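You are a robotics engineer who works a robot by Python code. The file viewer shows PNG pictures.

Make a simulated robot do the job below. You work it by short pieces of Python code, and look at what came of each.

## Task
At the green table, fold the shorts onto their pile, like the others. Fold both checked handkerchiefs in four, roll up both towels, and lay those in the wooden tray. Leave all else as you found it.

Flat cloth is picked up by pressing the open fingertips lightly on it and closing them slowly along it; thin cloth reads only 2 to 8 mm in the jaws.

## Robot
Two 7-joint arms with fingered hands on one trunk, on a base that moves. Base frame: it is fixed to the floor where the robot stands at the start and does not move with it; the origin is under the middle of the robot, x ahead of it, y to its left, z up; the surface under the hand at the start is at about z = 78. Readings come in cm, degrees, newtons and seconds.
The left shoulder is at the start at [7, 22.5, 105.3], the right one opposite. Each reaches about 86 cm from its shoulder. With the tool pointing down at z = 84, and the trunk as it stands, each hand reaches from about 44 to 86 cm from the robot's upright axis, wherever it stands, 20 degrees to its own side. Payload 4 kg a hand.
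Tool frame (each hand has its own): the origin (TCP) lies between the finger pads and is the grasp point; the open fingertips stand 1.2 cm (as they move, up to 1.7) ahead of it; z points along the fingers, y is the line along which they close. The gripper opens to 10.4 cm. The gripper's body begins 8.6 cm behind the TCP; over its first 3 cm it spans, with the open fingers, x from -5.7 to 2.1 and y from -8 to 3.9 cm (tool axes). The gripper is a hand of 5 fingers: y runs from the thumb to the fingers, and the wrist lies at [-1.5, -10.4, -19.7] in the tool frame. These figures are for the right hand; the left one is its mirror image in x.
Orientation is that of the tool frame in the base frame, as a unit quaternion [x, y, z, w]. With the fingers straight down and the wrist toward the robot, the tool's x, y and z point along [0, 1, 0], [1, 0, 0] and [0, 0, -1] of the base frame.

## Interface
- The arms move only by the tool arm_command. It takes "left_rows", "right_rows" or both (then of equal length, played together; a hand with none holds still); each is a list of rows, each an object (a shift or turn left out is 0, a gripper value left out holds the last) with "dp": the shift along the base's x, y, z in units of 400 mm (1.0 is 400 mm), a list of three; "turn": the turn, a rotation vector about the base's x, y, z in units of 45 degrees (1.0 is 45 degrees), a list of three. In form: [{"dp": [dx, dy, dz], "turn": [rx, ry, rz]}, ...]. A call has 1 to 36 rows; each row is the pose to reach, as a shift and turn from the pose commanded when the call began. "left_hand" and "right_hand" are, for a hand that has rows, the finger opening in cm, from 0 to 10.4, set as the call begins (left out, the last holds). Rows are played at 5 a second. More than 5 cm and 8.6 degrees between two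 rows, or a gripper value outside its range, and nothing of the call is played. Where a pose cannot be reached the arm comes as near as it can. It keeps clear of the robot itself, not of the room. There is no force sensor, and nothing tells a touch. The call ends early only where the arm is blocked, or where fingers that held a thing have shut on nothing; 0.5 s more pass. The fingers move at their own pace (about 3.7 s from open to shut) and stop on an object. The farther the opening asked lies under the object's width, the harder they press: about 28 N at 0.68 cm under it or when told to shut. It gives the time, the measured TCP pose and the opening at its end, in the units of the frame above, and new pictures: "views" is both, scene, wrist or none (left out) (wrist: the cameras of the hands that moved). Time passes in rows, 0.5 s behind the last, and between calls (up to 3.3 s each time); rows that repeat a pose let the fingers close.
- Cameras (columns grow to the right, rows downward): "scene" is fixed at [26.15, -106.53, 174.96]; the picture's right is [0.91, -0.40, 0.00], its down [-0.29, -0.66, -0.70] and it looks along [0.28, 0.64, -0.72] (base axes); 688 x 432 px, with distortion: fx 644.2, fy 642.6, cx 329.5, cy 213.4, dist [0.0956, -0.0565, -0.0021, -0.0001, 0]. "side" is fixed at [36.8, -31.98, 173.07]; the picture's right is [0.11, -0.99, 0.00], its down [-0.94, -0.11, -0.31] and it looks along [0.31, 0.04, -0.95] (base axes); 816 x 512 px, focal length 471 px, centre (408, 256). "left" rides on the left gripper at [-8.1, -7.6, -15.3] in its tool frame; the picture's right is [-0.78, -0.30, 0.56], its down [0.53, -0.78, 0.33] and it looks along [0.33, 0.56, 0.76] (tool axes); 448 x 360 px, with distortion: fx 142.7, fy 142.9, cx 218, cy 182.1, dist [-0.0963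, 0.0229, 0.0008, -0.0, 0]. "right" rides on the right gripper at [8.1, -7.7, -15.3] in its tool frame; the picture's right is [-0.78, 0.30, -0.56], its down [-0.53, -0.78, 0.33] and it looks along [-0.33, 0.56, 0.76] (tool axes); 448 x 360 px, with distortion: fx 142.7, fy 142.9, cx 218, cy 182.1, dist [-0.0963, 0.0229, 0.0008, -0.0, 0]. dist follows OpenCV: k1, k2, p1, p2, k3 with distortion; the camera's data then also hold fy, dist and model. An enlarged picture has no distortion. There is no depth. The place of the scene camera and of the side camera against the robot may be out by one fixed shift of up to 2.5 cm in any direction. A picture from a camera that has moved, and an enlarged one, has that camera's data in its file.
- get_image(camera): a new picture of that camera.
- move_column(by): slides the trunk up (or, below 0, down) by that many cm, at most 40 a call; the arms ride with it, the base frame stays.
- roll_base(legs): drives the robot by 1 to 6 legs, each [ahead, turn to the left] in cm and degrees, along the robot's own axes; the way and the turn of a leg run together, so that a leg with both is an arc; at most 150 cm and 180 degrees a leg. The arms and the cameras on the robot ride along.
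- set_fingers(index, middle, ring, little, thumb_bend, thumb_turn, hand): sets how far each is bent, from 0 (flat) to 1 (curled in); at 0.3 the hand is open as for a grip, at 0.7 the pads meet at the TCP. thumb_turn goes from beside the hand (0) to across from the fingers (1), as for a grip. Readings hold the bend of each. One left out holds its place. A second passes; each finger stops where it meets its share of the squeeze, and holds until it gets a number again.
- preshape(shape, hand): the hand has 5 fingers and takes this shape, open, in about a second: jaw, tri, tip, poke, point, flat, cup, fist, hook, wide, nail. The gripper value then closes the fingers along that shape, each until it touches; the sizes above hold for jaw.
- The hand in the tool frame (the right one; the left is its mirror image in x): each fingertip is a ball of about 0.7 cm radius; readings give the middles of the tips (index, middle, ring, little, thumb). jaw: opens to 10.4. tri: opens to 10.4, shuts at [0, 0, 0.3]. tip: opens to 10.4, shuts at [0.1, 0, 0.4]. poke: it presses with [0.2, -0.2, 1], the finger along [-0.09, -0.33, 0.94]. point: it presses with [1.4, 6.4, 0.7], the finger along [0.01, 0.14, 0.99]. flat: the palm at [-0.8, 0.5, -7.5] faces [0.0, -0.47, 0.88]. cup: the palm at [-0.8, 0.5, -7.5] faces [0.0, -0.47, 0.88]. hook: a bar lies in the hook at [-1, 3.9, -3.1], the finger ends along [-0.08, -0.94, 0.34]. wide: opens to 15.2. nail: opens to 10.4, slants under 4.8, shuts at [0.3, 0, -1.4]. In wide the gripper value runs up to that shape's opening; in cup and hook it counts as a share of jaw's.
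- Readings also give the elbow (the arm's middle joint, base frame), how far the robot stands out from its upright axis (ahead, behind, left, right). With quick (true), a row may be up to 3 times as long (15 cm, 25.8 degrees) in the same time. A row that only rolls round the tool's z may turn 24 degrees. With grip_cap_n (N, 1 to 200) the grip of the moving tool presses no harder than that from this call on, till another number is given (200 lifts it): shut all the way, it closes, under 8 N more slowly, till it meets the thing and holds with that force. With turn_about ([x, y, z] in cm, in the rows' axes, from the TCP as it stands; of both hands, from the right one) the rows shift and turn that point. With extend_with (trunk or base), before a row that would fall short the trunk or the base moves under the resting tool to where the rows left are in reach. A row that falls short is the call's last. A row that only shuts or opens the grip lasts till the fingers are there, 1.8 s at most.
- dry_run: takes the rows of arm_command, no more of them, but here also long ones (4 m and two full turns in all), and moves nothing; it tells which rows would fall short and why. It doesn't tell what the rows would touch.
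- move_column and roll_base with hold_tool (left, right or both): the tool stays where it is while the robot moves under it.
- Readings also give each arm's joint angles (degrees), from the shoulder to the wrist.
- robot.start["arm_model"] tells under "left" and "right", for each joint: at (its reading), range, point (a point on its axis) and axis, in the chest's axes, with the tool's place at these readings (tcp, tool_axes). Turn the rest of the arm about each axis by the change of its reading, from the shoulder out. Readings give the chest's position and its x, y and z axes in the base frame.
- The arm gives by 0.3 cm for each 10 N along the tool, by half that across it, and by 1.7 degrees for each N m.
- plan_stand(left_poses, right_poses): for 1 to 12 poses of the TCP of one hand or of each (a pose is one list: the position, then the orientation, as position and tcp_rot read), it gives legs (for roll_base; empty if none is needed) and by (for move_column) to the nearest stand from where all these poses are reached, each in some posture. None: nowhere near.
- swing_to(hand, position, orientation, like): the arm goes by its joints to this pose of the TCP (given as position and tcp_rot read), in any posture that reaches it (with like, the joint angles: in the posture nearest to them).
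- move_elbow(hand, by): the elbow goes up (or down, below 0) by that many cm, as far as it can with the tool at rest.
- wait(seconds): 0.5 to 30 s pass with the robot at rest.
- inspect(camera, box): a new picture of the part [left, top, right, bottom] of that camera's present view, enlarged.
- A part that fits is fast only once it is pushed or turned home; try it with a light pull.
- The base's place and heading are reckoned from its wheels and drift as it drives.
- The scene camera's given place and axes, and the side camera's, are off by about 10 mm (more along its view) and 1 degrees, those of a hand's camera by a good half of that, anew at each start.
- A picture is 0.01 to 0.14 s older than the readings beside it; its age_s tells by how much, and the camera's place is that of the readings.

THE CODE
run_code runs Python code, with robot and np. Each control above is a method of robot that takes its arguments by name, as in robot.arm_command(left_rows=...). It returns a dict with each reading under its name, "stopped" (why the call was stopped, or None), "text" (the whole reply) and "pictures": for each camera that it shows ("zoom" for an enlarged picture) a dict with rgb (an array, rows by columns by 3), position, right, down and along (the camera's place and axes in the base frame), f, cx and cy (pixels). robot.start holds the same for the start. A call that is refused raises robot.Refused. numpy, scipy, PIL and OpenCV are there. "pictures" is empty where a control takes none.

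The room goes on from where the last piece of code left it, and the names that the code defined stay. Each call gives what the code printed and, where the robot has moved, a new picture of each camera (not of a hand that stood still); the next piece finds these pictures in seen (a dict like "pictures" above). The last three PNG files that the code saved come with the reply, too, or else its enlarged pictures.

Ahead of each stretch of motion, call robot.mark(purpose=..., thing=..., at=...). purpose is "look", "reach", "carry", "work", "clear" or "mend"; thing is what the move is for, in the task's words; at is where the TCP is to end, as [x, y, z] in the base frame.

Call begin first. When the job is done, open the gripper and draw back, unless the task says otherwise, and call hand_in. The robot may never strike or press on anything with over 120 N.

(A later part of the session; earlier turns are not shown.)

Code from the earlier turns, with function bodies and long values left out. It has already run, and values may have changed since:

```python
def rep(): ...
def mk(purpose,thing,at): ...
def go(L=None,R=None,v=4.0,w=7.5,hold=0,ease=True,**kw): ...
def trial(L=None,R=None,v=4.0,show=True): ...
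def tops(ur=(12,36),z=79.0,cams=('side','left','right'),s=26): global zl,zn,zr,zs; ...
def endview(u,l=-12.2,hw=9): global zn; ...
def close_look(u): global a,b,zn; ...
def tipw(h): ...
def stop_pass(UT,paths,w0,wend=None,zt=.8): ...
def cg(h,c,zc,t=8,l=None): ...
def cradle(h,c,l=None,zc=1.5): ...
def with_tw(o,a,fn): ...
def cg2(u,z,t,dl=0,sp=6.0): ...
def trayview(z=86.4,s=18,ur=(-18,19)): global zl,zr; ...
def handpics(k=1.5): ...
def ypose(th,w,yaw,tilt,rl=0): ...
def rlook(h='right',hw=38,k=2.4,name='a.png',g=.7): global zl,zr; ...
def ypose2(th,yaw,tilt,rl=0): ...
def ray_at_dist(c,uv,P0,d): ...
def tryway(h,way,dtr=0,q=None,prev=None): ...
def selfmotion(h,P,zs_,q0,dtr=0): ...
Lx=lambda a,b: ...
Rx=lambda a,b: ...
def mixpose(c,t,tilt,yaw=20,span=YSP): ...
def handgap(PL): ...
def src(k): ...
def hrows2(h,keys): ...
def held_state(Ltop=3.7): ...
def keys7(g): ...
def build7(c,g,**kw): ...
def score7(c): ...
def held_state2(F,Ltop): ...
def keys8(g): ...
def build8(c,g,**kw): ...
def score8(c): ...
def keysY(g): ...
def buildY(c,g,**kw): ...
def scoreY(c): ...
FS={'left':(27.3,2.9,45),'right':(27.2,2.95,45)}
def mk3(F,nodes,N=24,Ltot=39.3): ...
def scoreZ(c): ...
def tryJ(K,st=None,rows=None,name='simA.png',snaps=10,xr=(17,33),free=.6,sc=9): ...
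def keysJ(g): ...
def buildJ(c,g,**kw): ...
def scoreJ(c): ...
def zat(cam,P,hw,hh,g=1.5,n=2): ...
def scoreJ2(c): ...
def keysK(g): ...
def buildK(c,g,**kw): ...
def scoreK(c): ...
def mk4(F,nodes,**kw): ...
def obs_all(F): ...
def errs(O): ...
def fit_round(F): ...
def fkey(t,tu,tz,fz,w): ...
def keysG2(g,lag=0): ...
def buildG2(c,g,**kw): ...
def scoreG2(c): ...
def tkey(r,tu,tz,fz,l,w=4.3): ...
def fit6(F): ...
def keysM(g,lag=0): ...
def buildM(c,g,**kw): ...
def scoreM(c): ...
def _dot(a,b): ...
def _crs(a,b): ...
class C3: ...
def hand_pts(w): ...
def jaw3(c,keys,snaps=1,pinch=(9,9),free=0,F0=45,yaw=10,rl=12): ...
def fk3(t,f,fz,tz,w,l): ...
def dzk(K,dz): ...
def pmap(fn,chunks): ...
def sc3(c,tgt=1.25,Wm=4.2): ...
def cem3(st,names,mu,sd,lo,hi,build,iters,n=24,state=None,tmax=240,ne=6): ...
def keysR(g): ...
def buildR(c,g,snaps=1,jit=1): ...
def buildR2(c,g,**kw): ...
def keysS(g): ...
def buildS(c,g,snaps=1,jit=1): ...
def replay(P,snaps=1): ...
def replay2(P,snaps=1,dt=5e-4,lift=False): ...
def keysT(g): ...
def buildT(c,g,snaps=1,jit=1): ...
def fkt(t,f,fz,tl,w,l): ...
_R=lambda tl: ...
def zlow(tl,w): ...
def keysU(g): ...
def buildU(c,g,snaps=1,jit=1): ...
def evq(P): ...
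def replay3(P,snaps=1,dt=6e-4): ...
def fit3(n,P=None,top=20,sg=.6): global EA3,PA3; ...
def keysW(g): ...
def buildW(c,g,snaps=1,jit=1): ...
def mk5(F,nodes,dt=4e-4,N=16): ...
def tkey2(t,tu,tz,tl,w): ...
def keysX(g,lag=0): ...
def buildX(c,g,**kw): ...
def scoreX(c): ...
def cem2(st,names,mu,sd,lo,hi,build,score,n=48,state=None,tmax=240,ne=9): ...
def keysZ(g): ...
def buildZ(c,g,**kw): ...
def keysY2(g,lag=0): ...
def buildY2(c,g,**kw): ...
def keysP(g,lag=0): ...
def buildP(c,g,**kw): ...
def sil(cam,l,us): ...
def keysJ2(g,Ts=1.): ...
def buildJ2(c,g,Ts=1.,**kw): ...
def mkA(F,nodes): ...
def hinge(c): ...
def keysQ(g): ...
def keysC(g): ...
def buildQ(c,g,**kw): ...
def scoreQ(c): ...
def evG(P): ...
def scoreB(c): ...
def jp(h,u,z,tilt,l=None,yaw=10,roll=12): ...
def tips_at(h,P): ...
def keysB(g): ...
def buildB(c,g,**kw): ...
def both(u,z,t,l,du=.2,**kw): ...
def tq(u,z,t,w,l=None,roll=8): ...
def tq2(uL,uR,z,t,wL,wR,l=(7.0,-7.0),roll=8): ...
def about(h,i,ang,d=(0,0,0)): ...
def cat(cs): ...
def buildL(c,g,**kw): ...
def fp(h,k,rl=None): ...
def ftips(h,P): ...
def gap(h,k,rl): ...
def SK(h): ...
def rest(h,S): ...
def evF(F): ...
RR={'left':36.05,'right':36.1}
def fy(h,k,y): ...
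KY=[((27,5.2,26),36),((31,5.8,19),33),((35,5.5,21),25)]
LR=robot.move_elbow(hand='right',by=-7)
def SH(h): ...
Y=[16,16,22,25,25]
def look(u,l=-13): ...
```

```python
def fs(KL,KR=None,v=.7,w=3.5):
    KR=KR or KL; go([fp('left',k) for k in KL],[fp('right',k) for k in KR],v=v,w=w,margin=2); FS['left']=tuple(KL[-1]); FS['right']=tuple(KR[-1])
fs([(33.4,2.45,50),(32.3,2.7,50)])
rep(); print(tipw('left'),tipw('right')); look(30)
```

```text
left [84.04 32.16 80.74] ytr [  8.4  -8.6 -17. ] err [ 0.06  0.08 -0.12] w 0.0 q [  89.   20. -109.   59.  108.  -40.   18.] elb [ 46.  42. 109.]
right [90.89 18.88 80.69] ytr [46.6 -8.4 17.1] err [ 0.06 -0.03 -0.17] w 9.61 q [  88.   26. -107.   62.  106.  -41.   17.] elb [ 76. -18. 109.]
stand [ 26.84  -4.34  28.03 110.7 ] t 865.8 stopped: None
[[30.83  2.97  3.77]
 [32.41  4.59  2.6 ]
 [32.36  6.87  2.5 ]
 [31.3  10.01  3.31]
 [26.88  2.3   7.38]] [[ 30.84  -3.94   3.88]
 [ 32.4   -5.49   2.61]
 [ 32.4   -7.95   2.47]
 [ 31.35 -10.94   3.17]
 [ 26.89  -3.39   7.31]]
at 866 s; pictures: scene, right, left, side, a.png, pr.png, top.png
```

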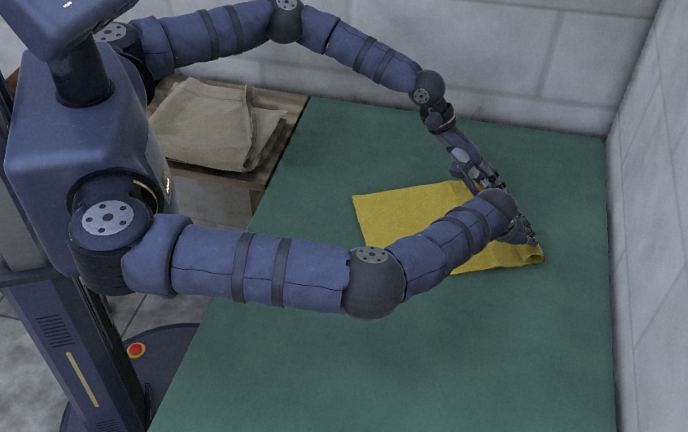

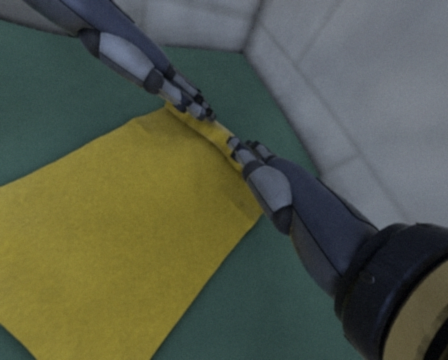

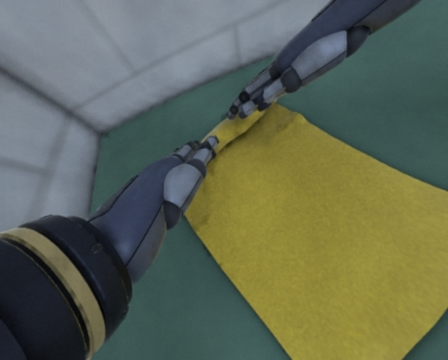

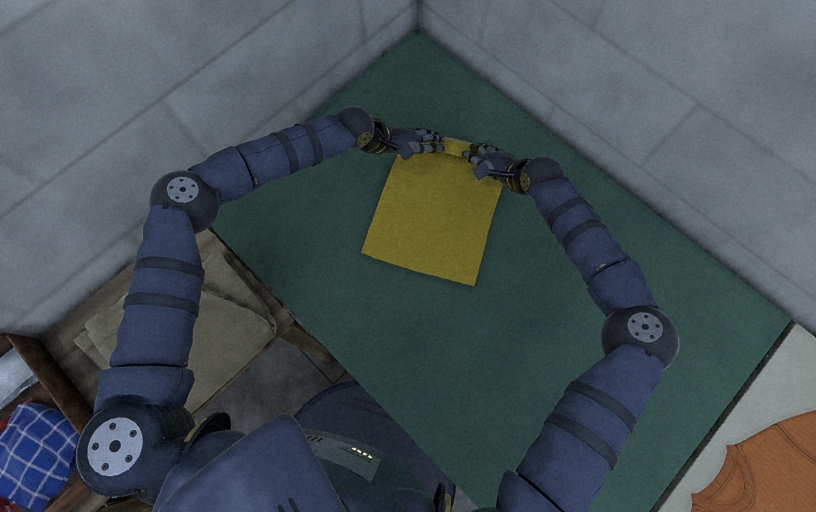

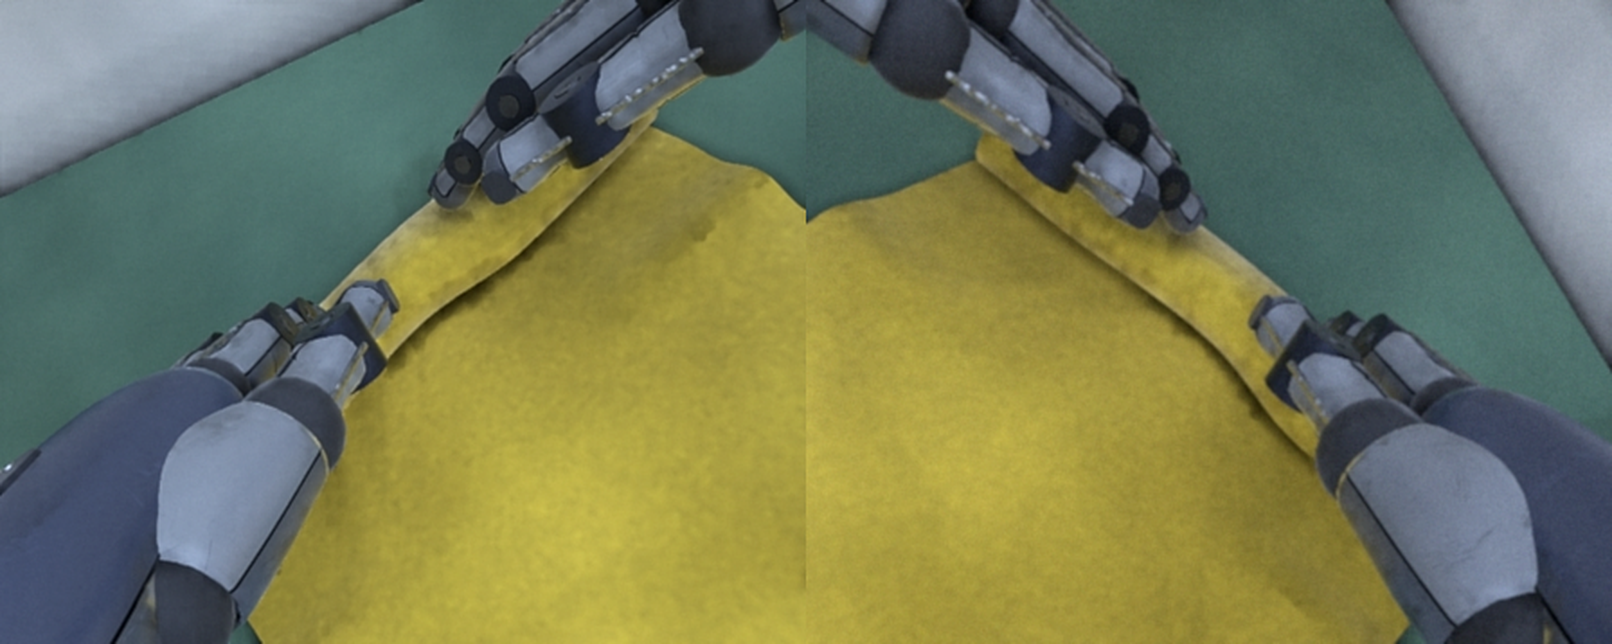

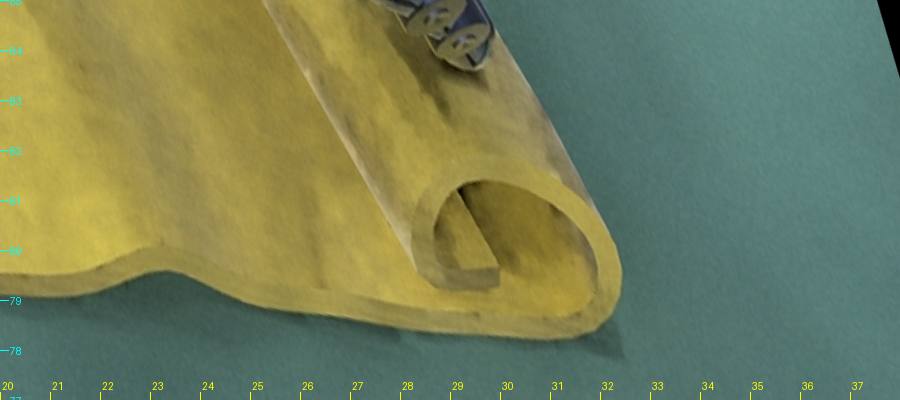

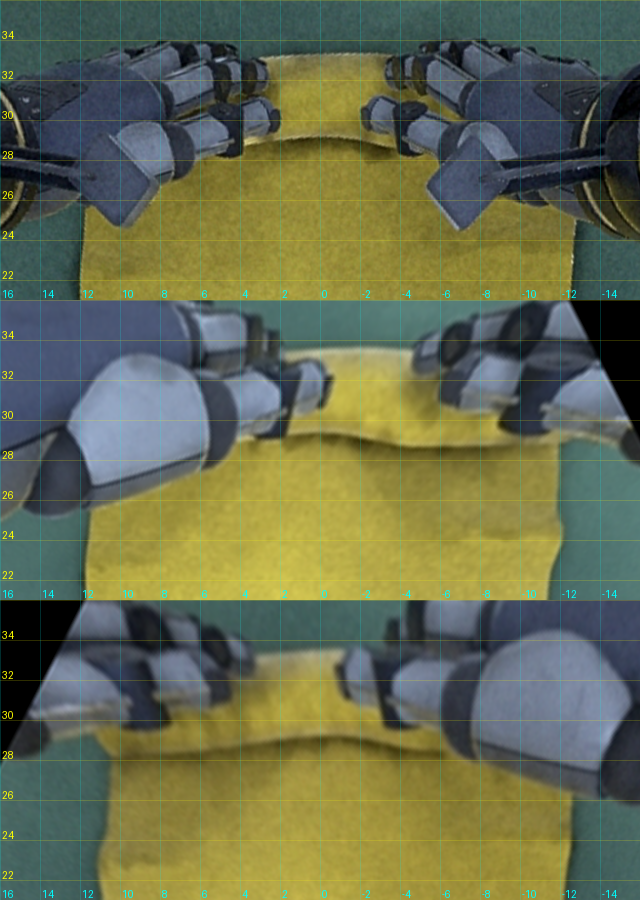

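```python
fs([(31.2,2.72,49)])
def back(h,k0,H):
    "lift off, over the roll and down behind it"
    u,z,s=FS[h]
    K=[(u+.15,max(z+.9,H+.7),s-2),((u+k0[0])/2+.9,H+1.1,(s+k0[2])/2-1),(k0[0]+.9,k0[1]+1.3,k0[2]),(k0[0]+.35,k0[1]+.1,k0[2]),k0]
    go(**{h[0].upper():[fp(h,k) for k in K]},v=[1,1.8,1.6,.9,.6],w=4,margin=2); FS[h]=tuple(k0)
back('right',(34.5,1.15,41),3.2)
rep(); look(30)
```

```text
left [83.02 31.65 80.63] ytr [  8.1  -7.6 -16.9] err [ 0.02  0.07 -0.06] w 0.0 q [  90.   22. -111.   64.  105.  -38.   22.] elb [ 45.  43. 110.]
right [92.97 19.92 77.46] ytr [49.   0.3 14.1] err [ 0.07 -0.07 -0.2 ] w 9.61 q [  84.   25. -109.   61.  100.  -30.   17.] elb [ 76. -17. 107.]
stand [ 26.84  -4.36  28.03 110.78] t 868.5 stopped: None
at 869 s; pictures: scene, right, left, side, a.png, pr.png, top.png
```

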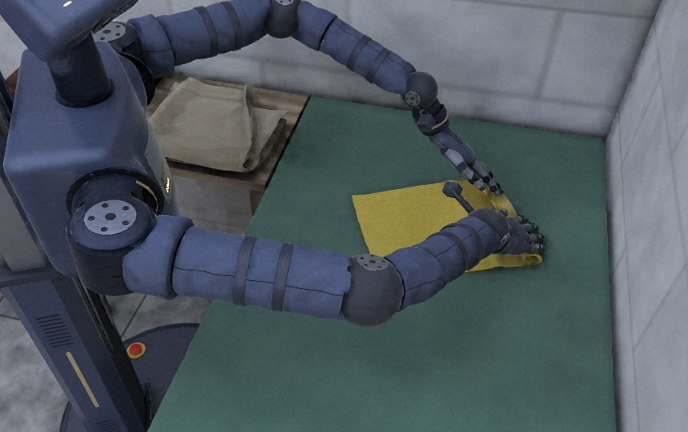

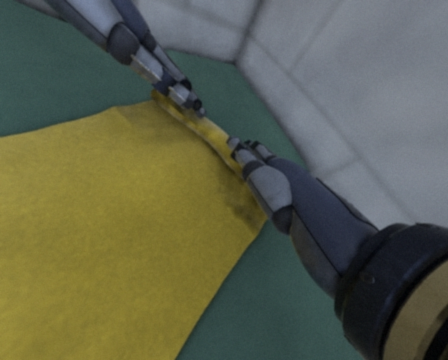

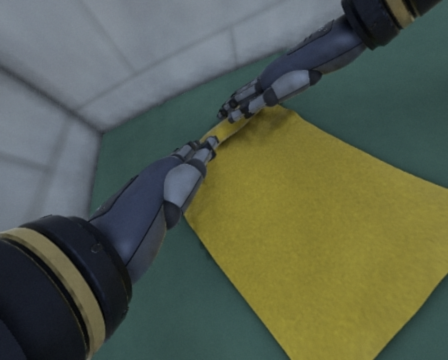

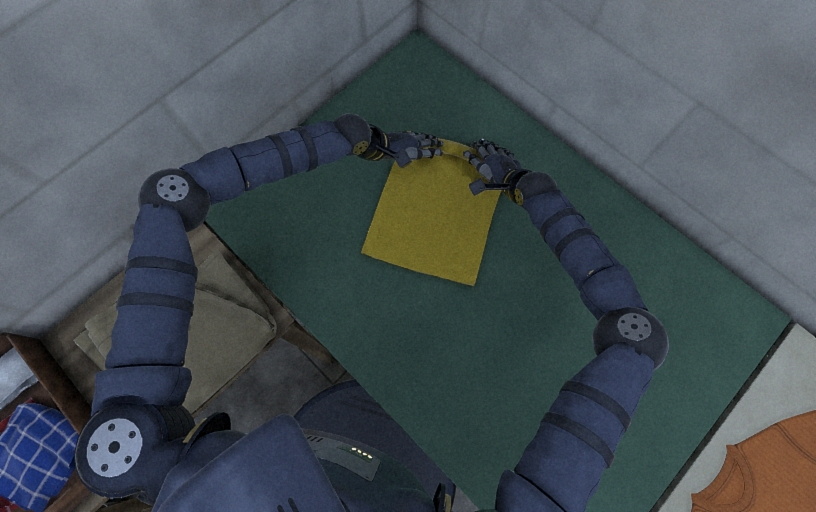

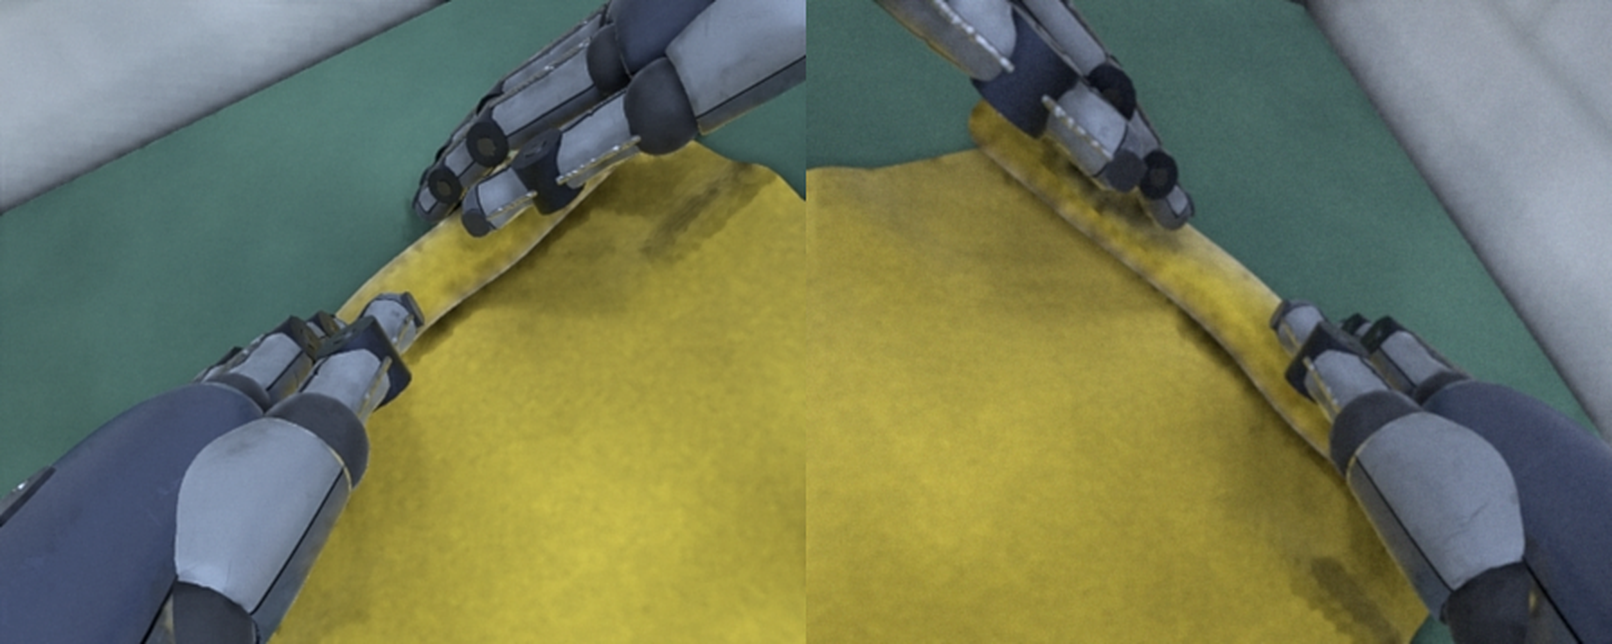

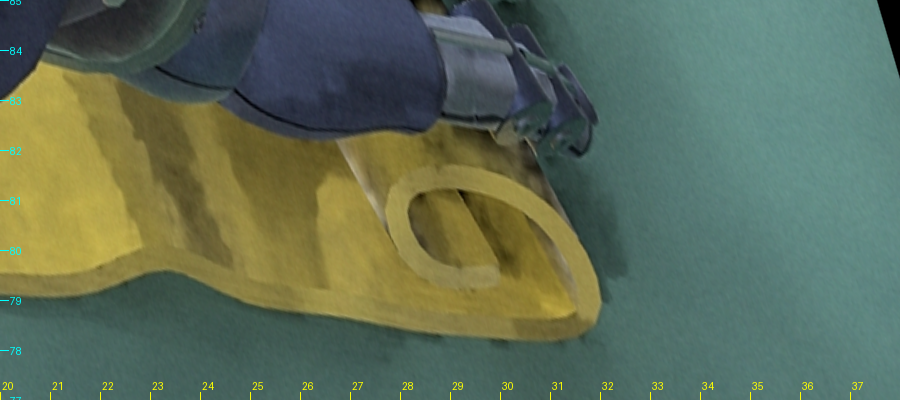

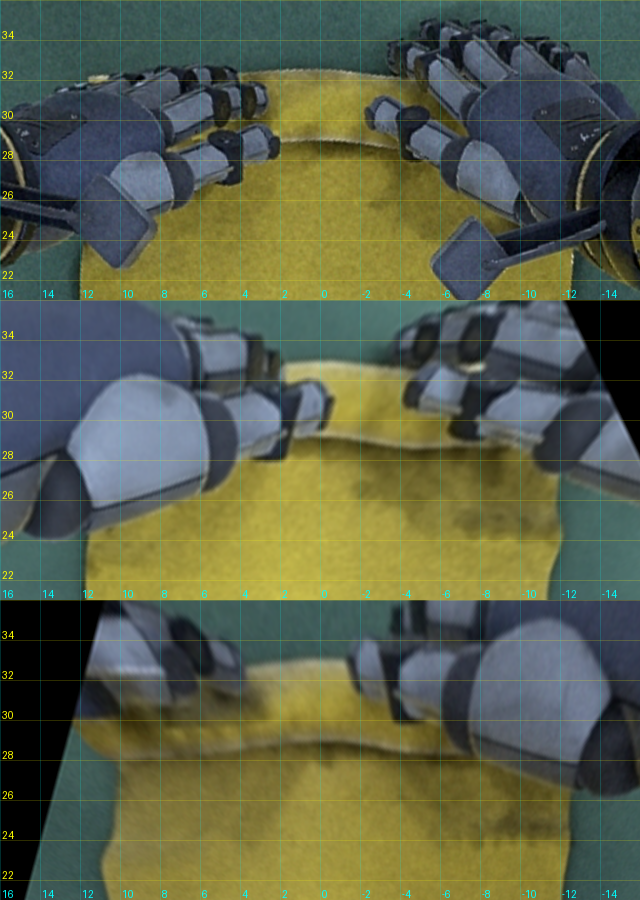

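```python
back('left',(34.45,1.15,41),3.2)
R_=32.3; fs([(R_+.8,1.1,47.5),(R_-1.3,2.45,49)],v=.8)
rep(); print(tipw('left'),tipw('right')); look(28)
```

```text
left [82.91 31.65 80.3 ] ytr [  8.2  -7.6 -16.5] err [ 0.09  0.16 -0.12] w 0.0 q [  90.   22. -112.   65.  104.  -37.   23.] elb [ 45.  43. 110.]
right [89.78 18.3  80.31] ytr [47.  -7.  16.7] err [ 0.1  -0.01 -0.11] w 9.61 q [  90.   28. -110.   68.  103.  -37.   21.] elb [ 77. -19. 110.]
stand [ 26.85  -4.34  28.03 110.72] t 872.4 stopped: None
[[29.57  3.04  3.49]
 [31.17  4.67  2.35]
 [31.12  6.94  2.25]
 [30.04 10.08  3.06]
 [25.56  2.35  7.02]] [[ 29.55  -3.94   3.72]
 [ 31.14  -5.48   2.49]
 [ 31.15  -7.93   2.34]
 [ 30.08 -10.93   3.02]
 [ 25.52  -3.39   7.05]]
at 872 s; pictures: scene, right, left, side, a.png, pr.png, top.png
```

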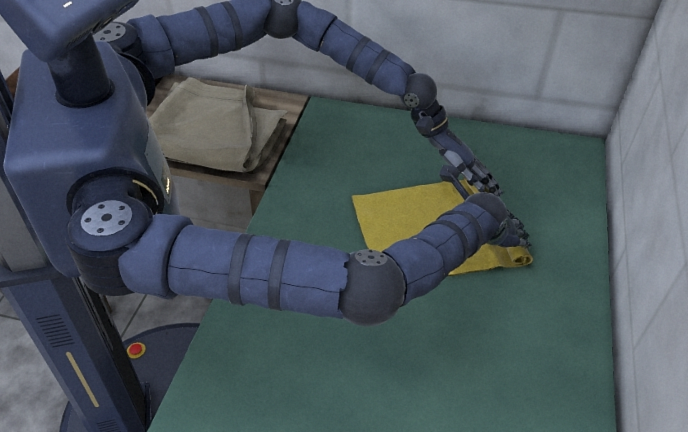

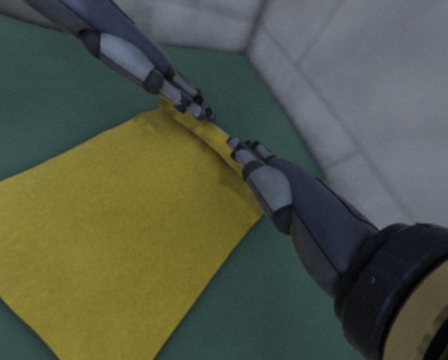

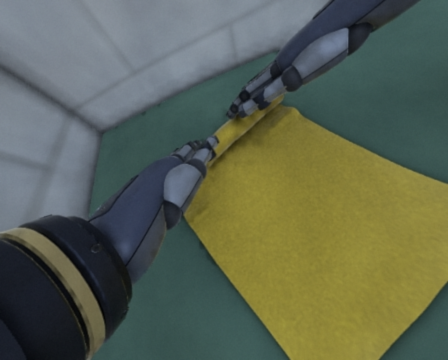

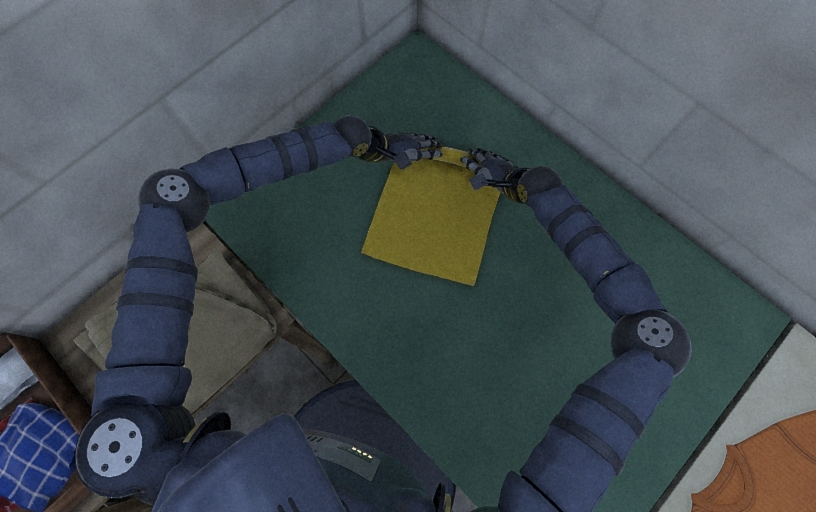

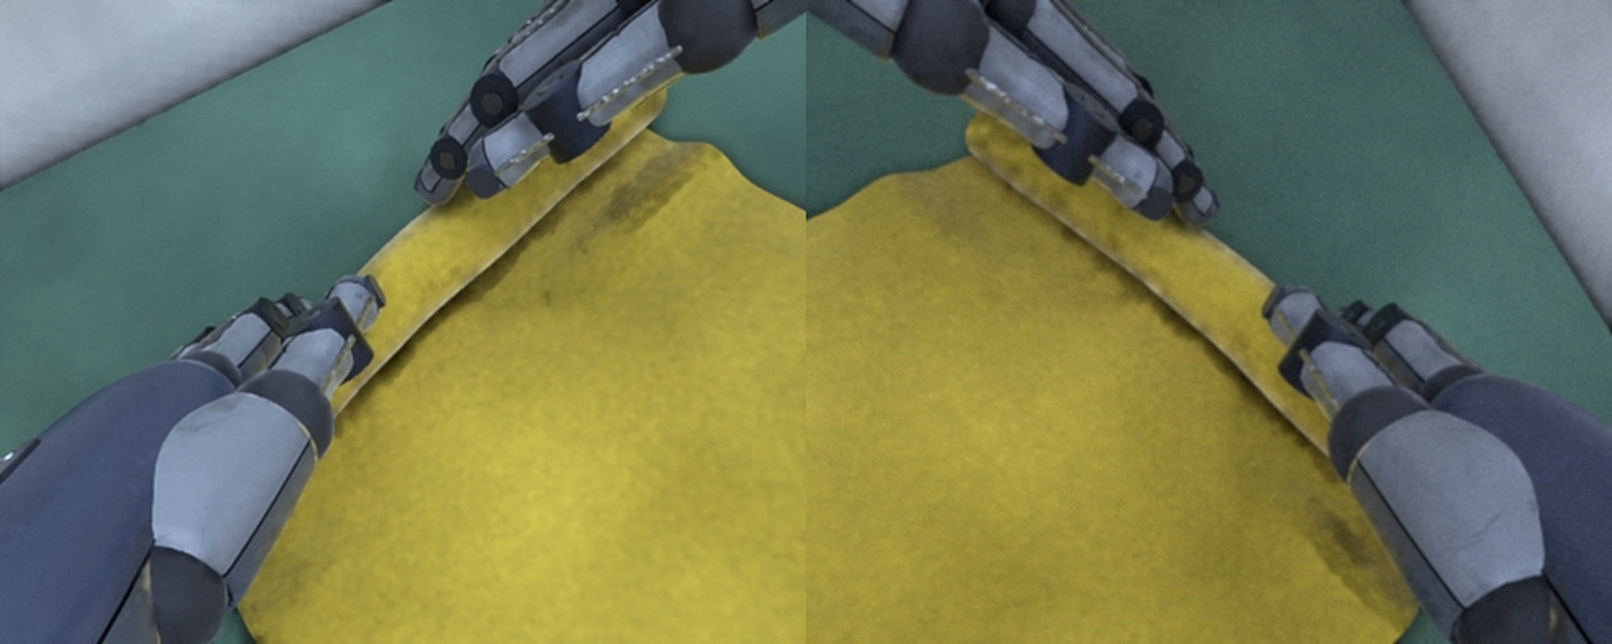

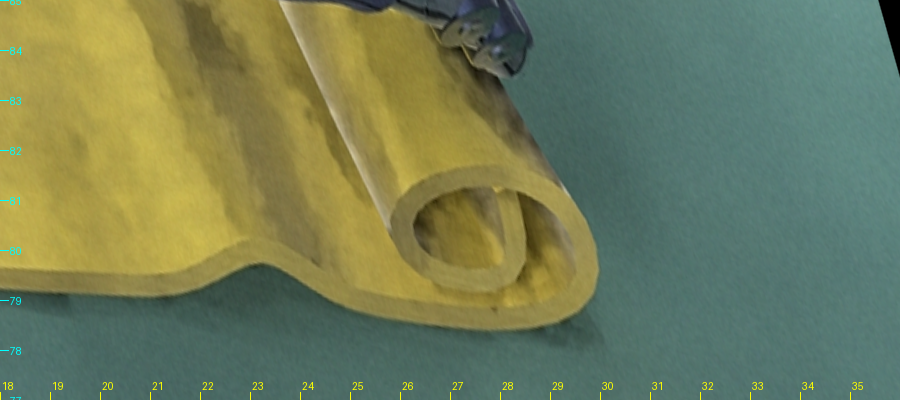

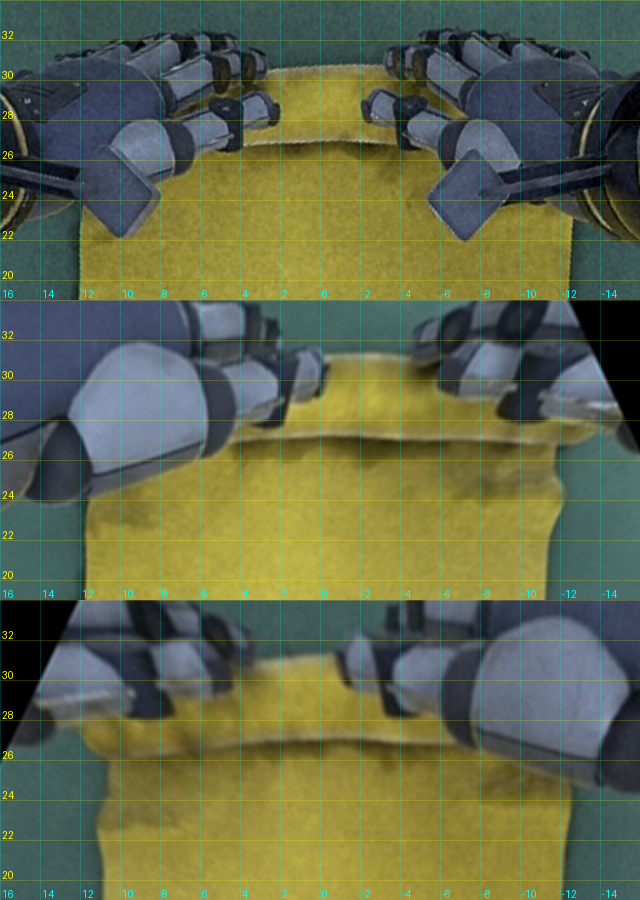

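```python
fs([(29.9,2.7,48),(29.0,2.8,47)],[(30.05,2.7,48),(29.25,2.8,47)],v=.6)
rep(); print(tipw('left'),tipw('right')); look(27)
```

```text
left [81.1  30.62 80.3 ] ytr [  7.5  -5.7 -16.2] err [ 0.03  0.05 -0.11] w 0.0 q [  93.   24. -116.   74.   99.  -32.   32.] elb [ 44.  44. 112.]
right [88.2  17.47 80.25] ytr [47.4 -5.4 16.3] err [ 0.07 -0.05 -0.16] w 9.61 q [  92.   30. -113.   76.   98.  -34.   28.] elb [ 77. -21. 111.]
stand [ 26.86  -4.35  28.03 110.71] t 873.9 stopped: None
[[27.43  2.95  3.79]
 [29.06  4.57  2.7 ]
 [29.02  6.84  2.58]
 [27.93  9.98  3.34]
 [23.3   2.29  7.2 ]] [[ 27.72  -3.97   3.92]
 [ 29.34  -5.51   2.72]
 [ 29.35  -7.96   2.57]
 [ 28.26 -10.96   3.21]
 [ 23.6   -3.42   7.14]]
at 874 s; pictures: scene, right, left, side, a.png, pr.png, top.png
```

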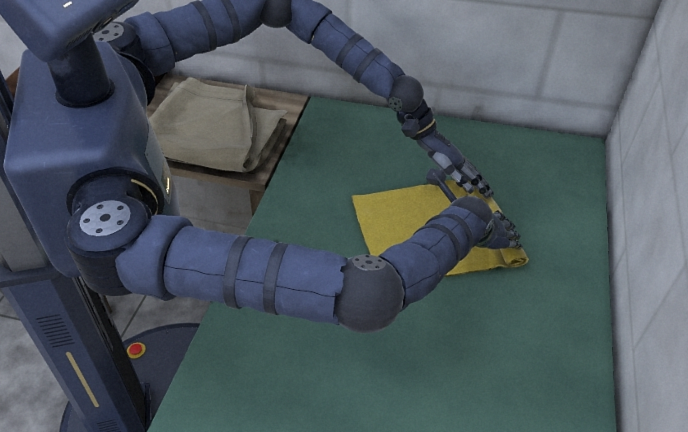

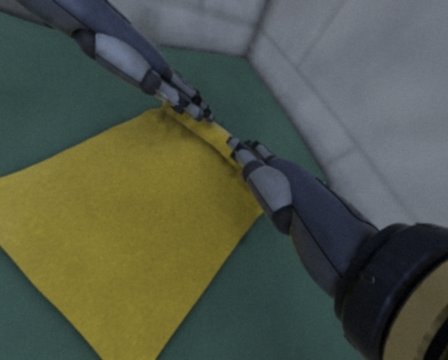

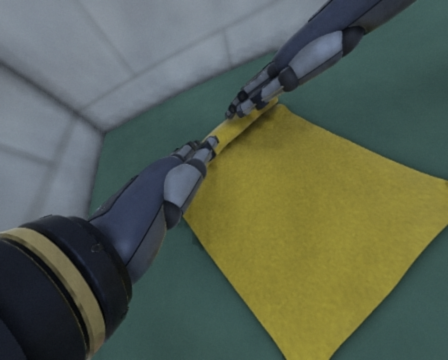

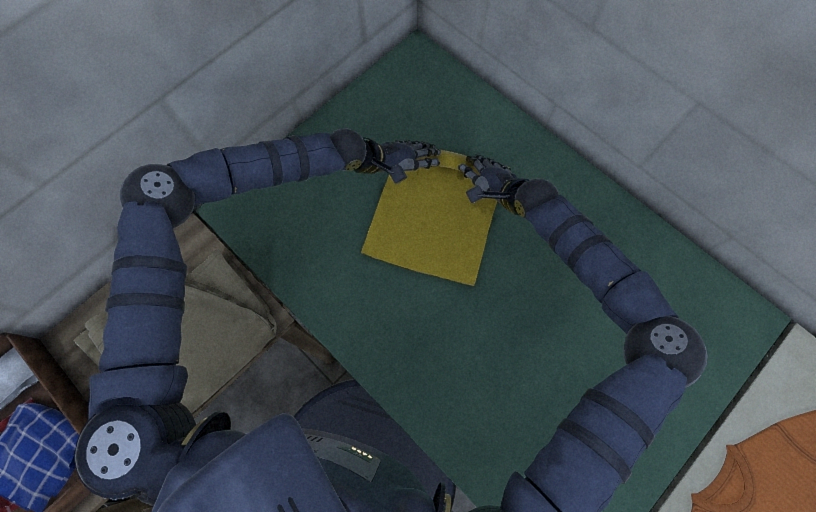

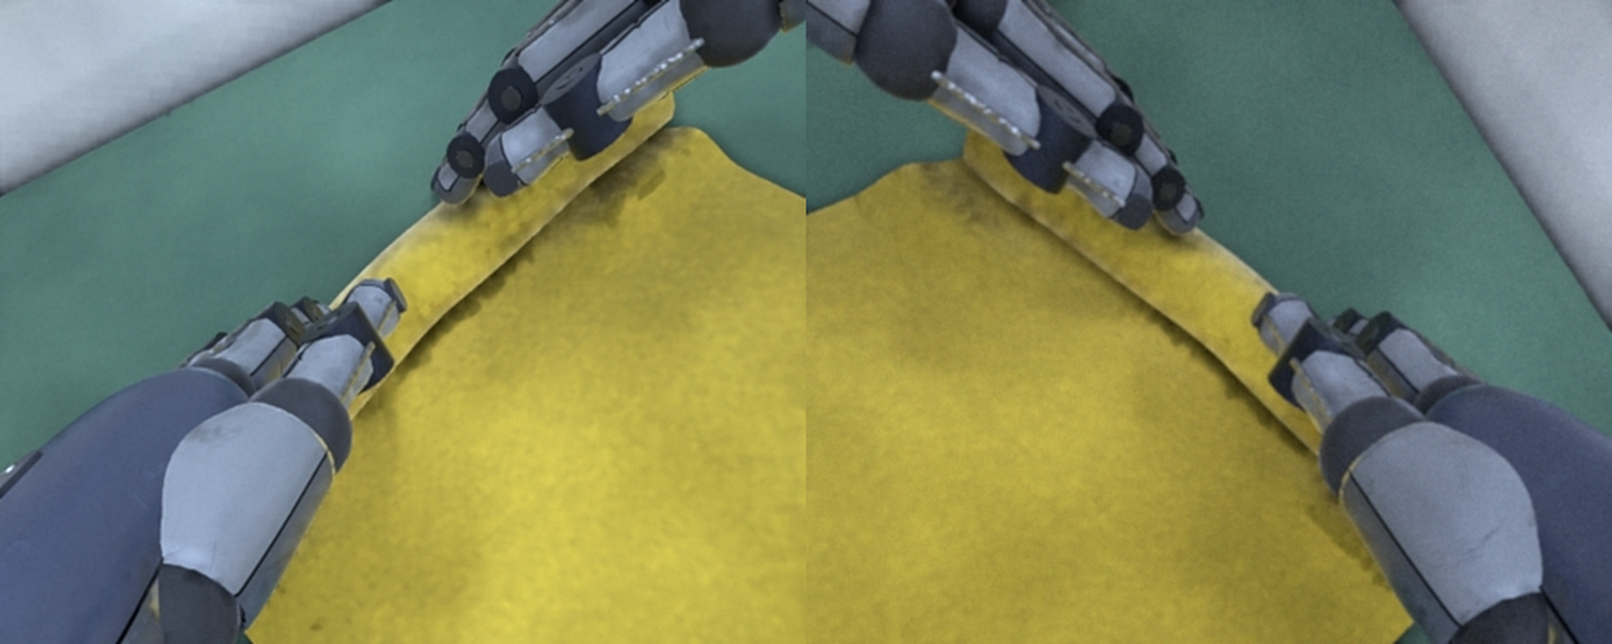

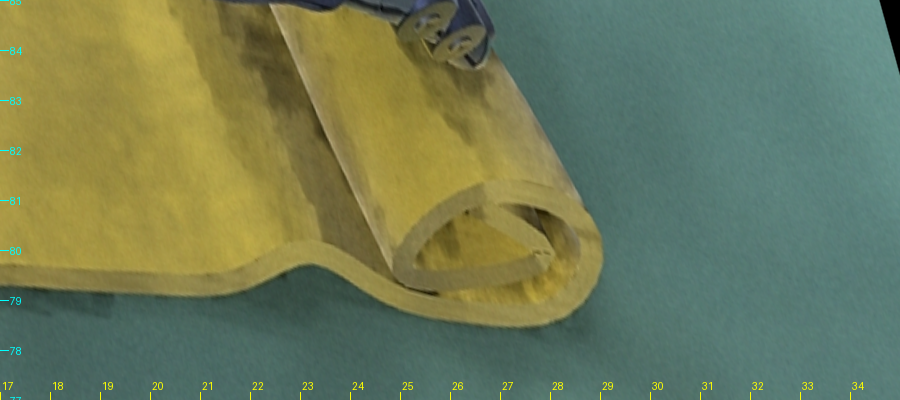

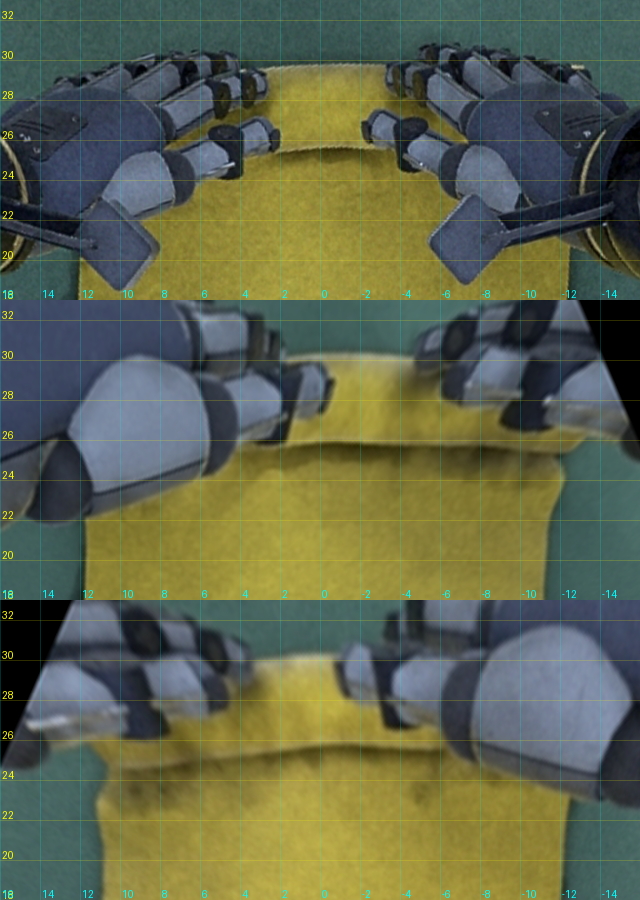

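```python
def back(h,k0,H):
    "lift off to the rear and go down behind the roll"
    u,z,s=FS[h]
    K=[(u+.55,z+.75,s-1.5),((u+k0[0])/2+1.3,z+.55,(s+k0[2])/2-.5),(k0[0]+.75,k0[1]+.6,k0[2]),(k0[0]+.35,k0[1]+.05,k0[2]),k0]
    go(**{h[0].upper():[fp(h,k) for k in K]},v=[1,1.6,1.4,.9,.6],w=4,margin=2); FS[h]=tuple(k0)
back('right',(31.6,1.15,41),3)
rep(); look(27)
```

```text
left [81.1  30.63 80.34] ytr [  7.5  -5.7 -16.2] err [ 0.04  0.06 -0.07] w 0.0 q [  93.   24. -116.   74.   99.  -32.   32.] elb [ 44.  44. 112.]
right [90.39 18.67 77.51] ytr [48.9  0.1 13.8] err [ 0.06  0.02 -0.15] w 9.61 q [  89.   28. -116.   71.   93.  -26.   29.] elb [ 77. -19. 109.]
stand [ 26.82  -4.35  28.03 110.72] t 875.4 stopped: None
at 875 s; pictures: scene, right, side, a.png, pr.png, top.png
```

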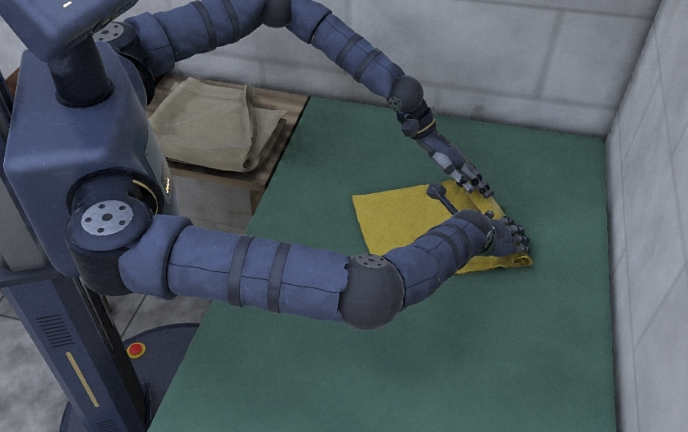

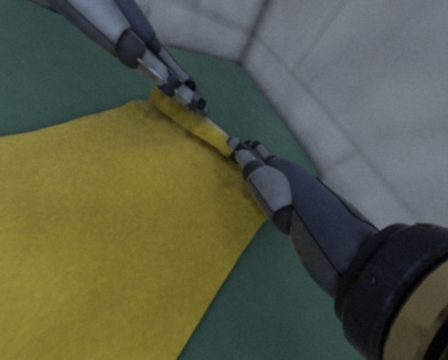

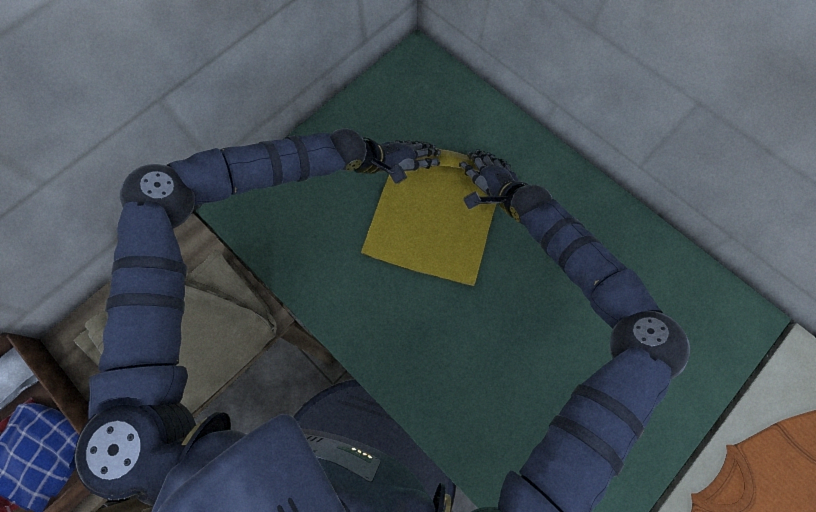

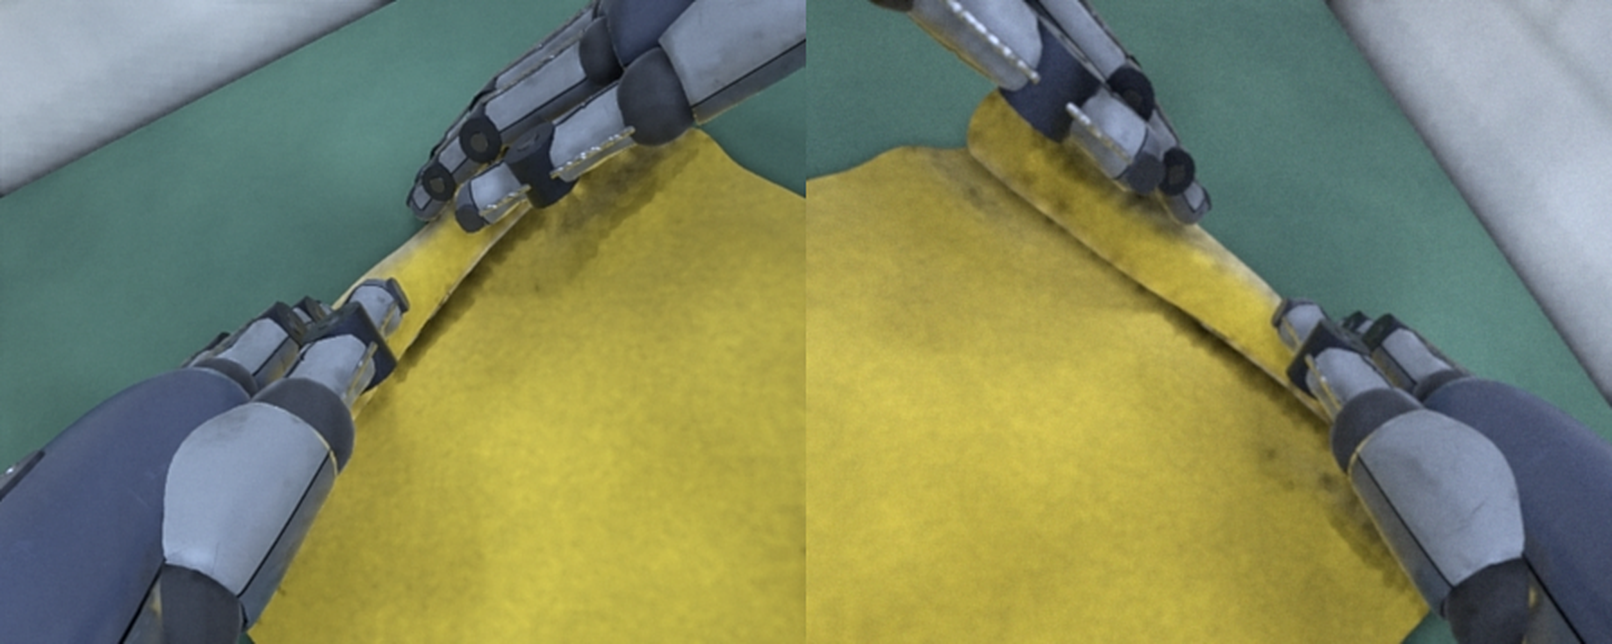

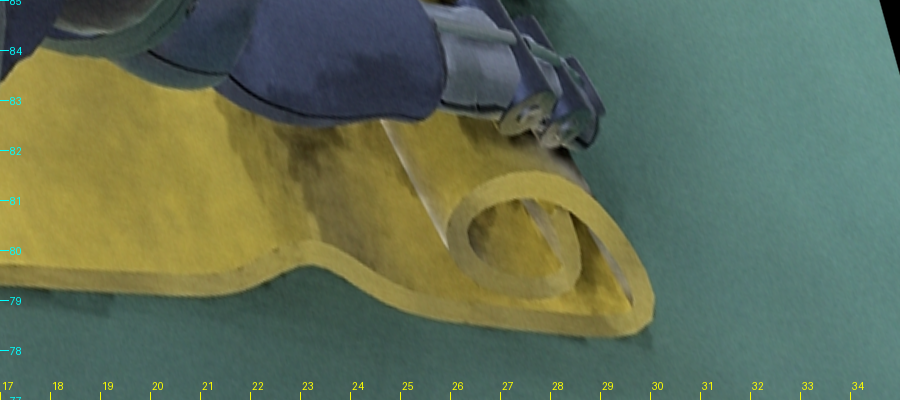

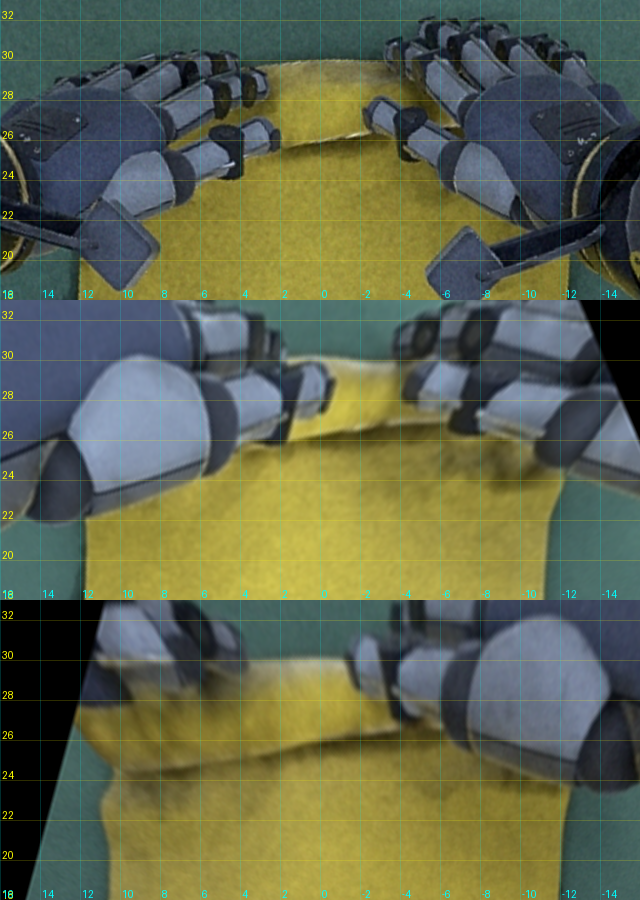

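```python
go(R=[fp('right',(30.2,1.25,47))],v=.6,w=3.5,margin=2); FS['right']=(30.2,1.25,47)
back('left',(31.8,1.15,41),3)
fs([(30.1,1.15,47),(28.9,1.85,48.5),(27.9,2.5,49)],[(29.9,1.35,47.5),(28.9,1.9,48.5),(27.9,2.55,49)],v=.75)
rep(); print(tipw('left'),tipw('right')); look(25)
```

```text
left [80.14 30.14 80.4 ] ytr [  8.2  -7.7 -16.5] err [ 0.07  0.09 -0.07] w 0.0 q [  94.   25. -116.   75.   99.  -34.   33.] elb [ 44.  44. 112.]
right [87.02 16.81 80.38] ytr [47.  -7.2 16.7] err [ 0.09 -0.07 -0.14] w 9.61 q [  92.   32. -114.   78.   98.  -35.   30.] elb [ 77. -21. 111.]
stand [ 26.85  -4.36  28.03 110.65] t 880.9 stopped: None
[[26.47  2.88  3.69]
 [28.02  4.6   2.44]
 [27.97  6.88  2.34]
 [26.9  10.01  3.15]
 [22.41  2.28  7.11]] [[ 26.41  -3.98   3.77]
 [ 28.    -5.52   2.52]
 [ 28.01  -7.98   2.38]
 [ 27.   -11.05   3.18]
 [ 22.4   -3.43   7.1 ]]
at 881 s; pictures: scene, right, left, side, a.png, pr.png, top.png
```

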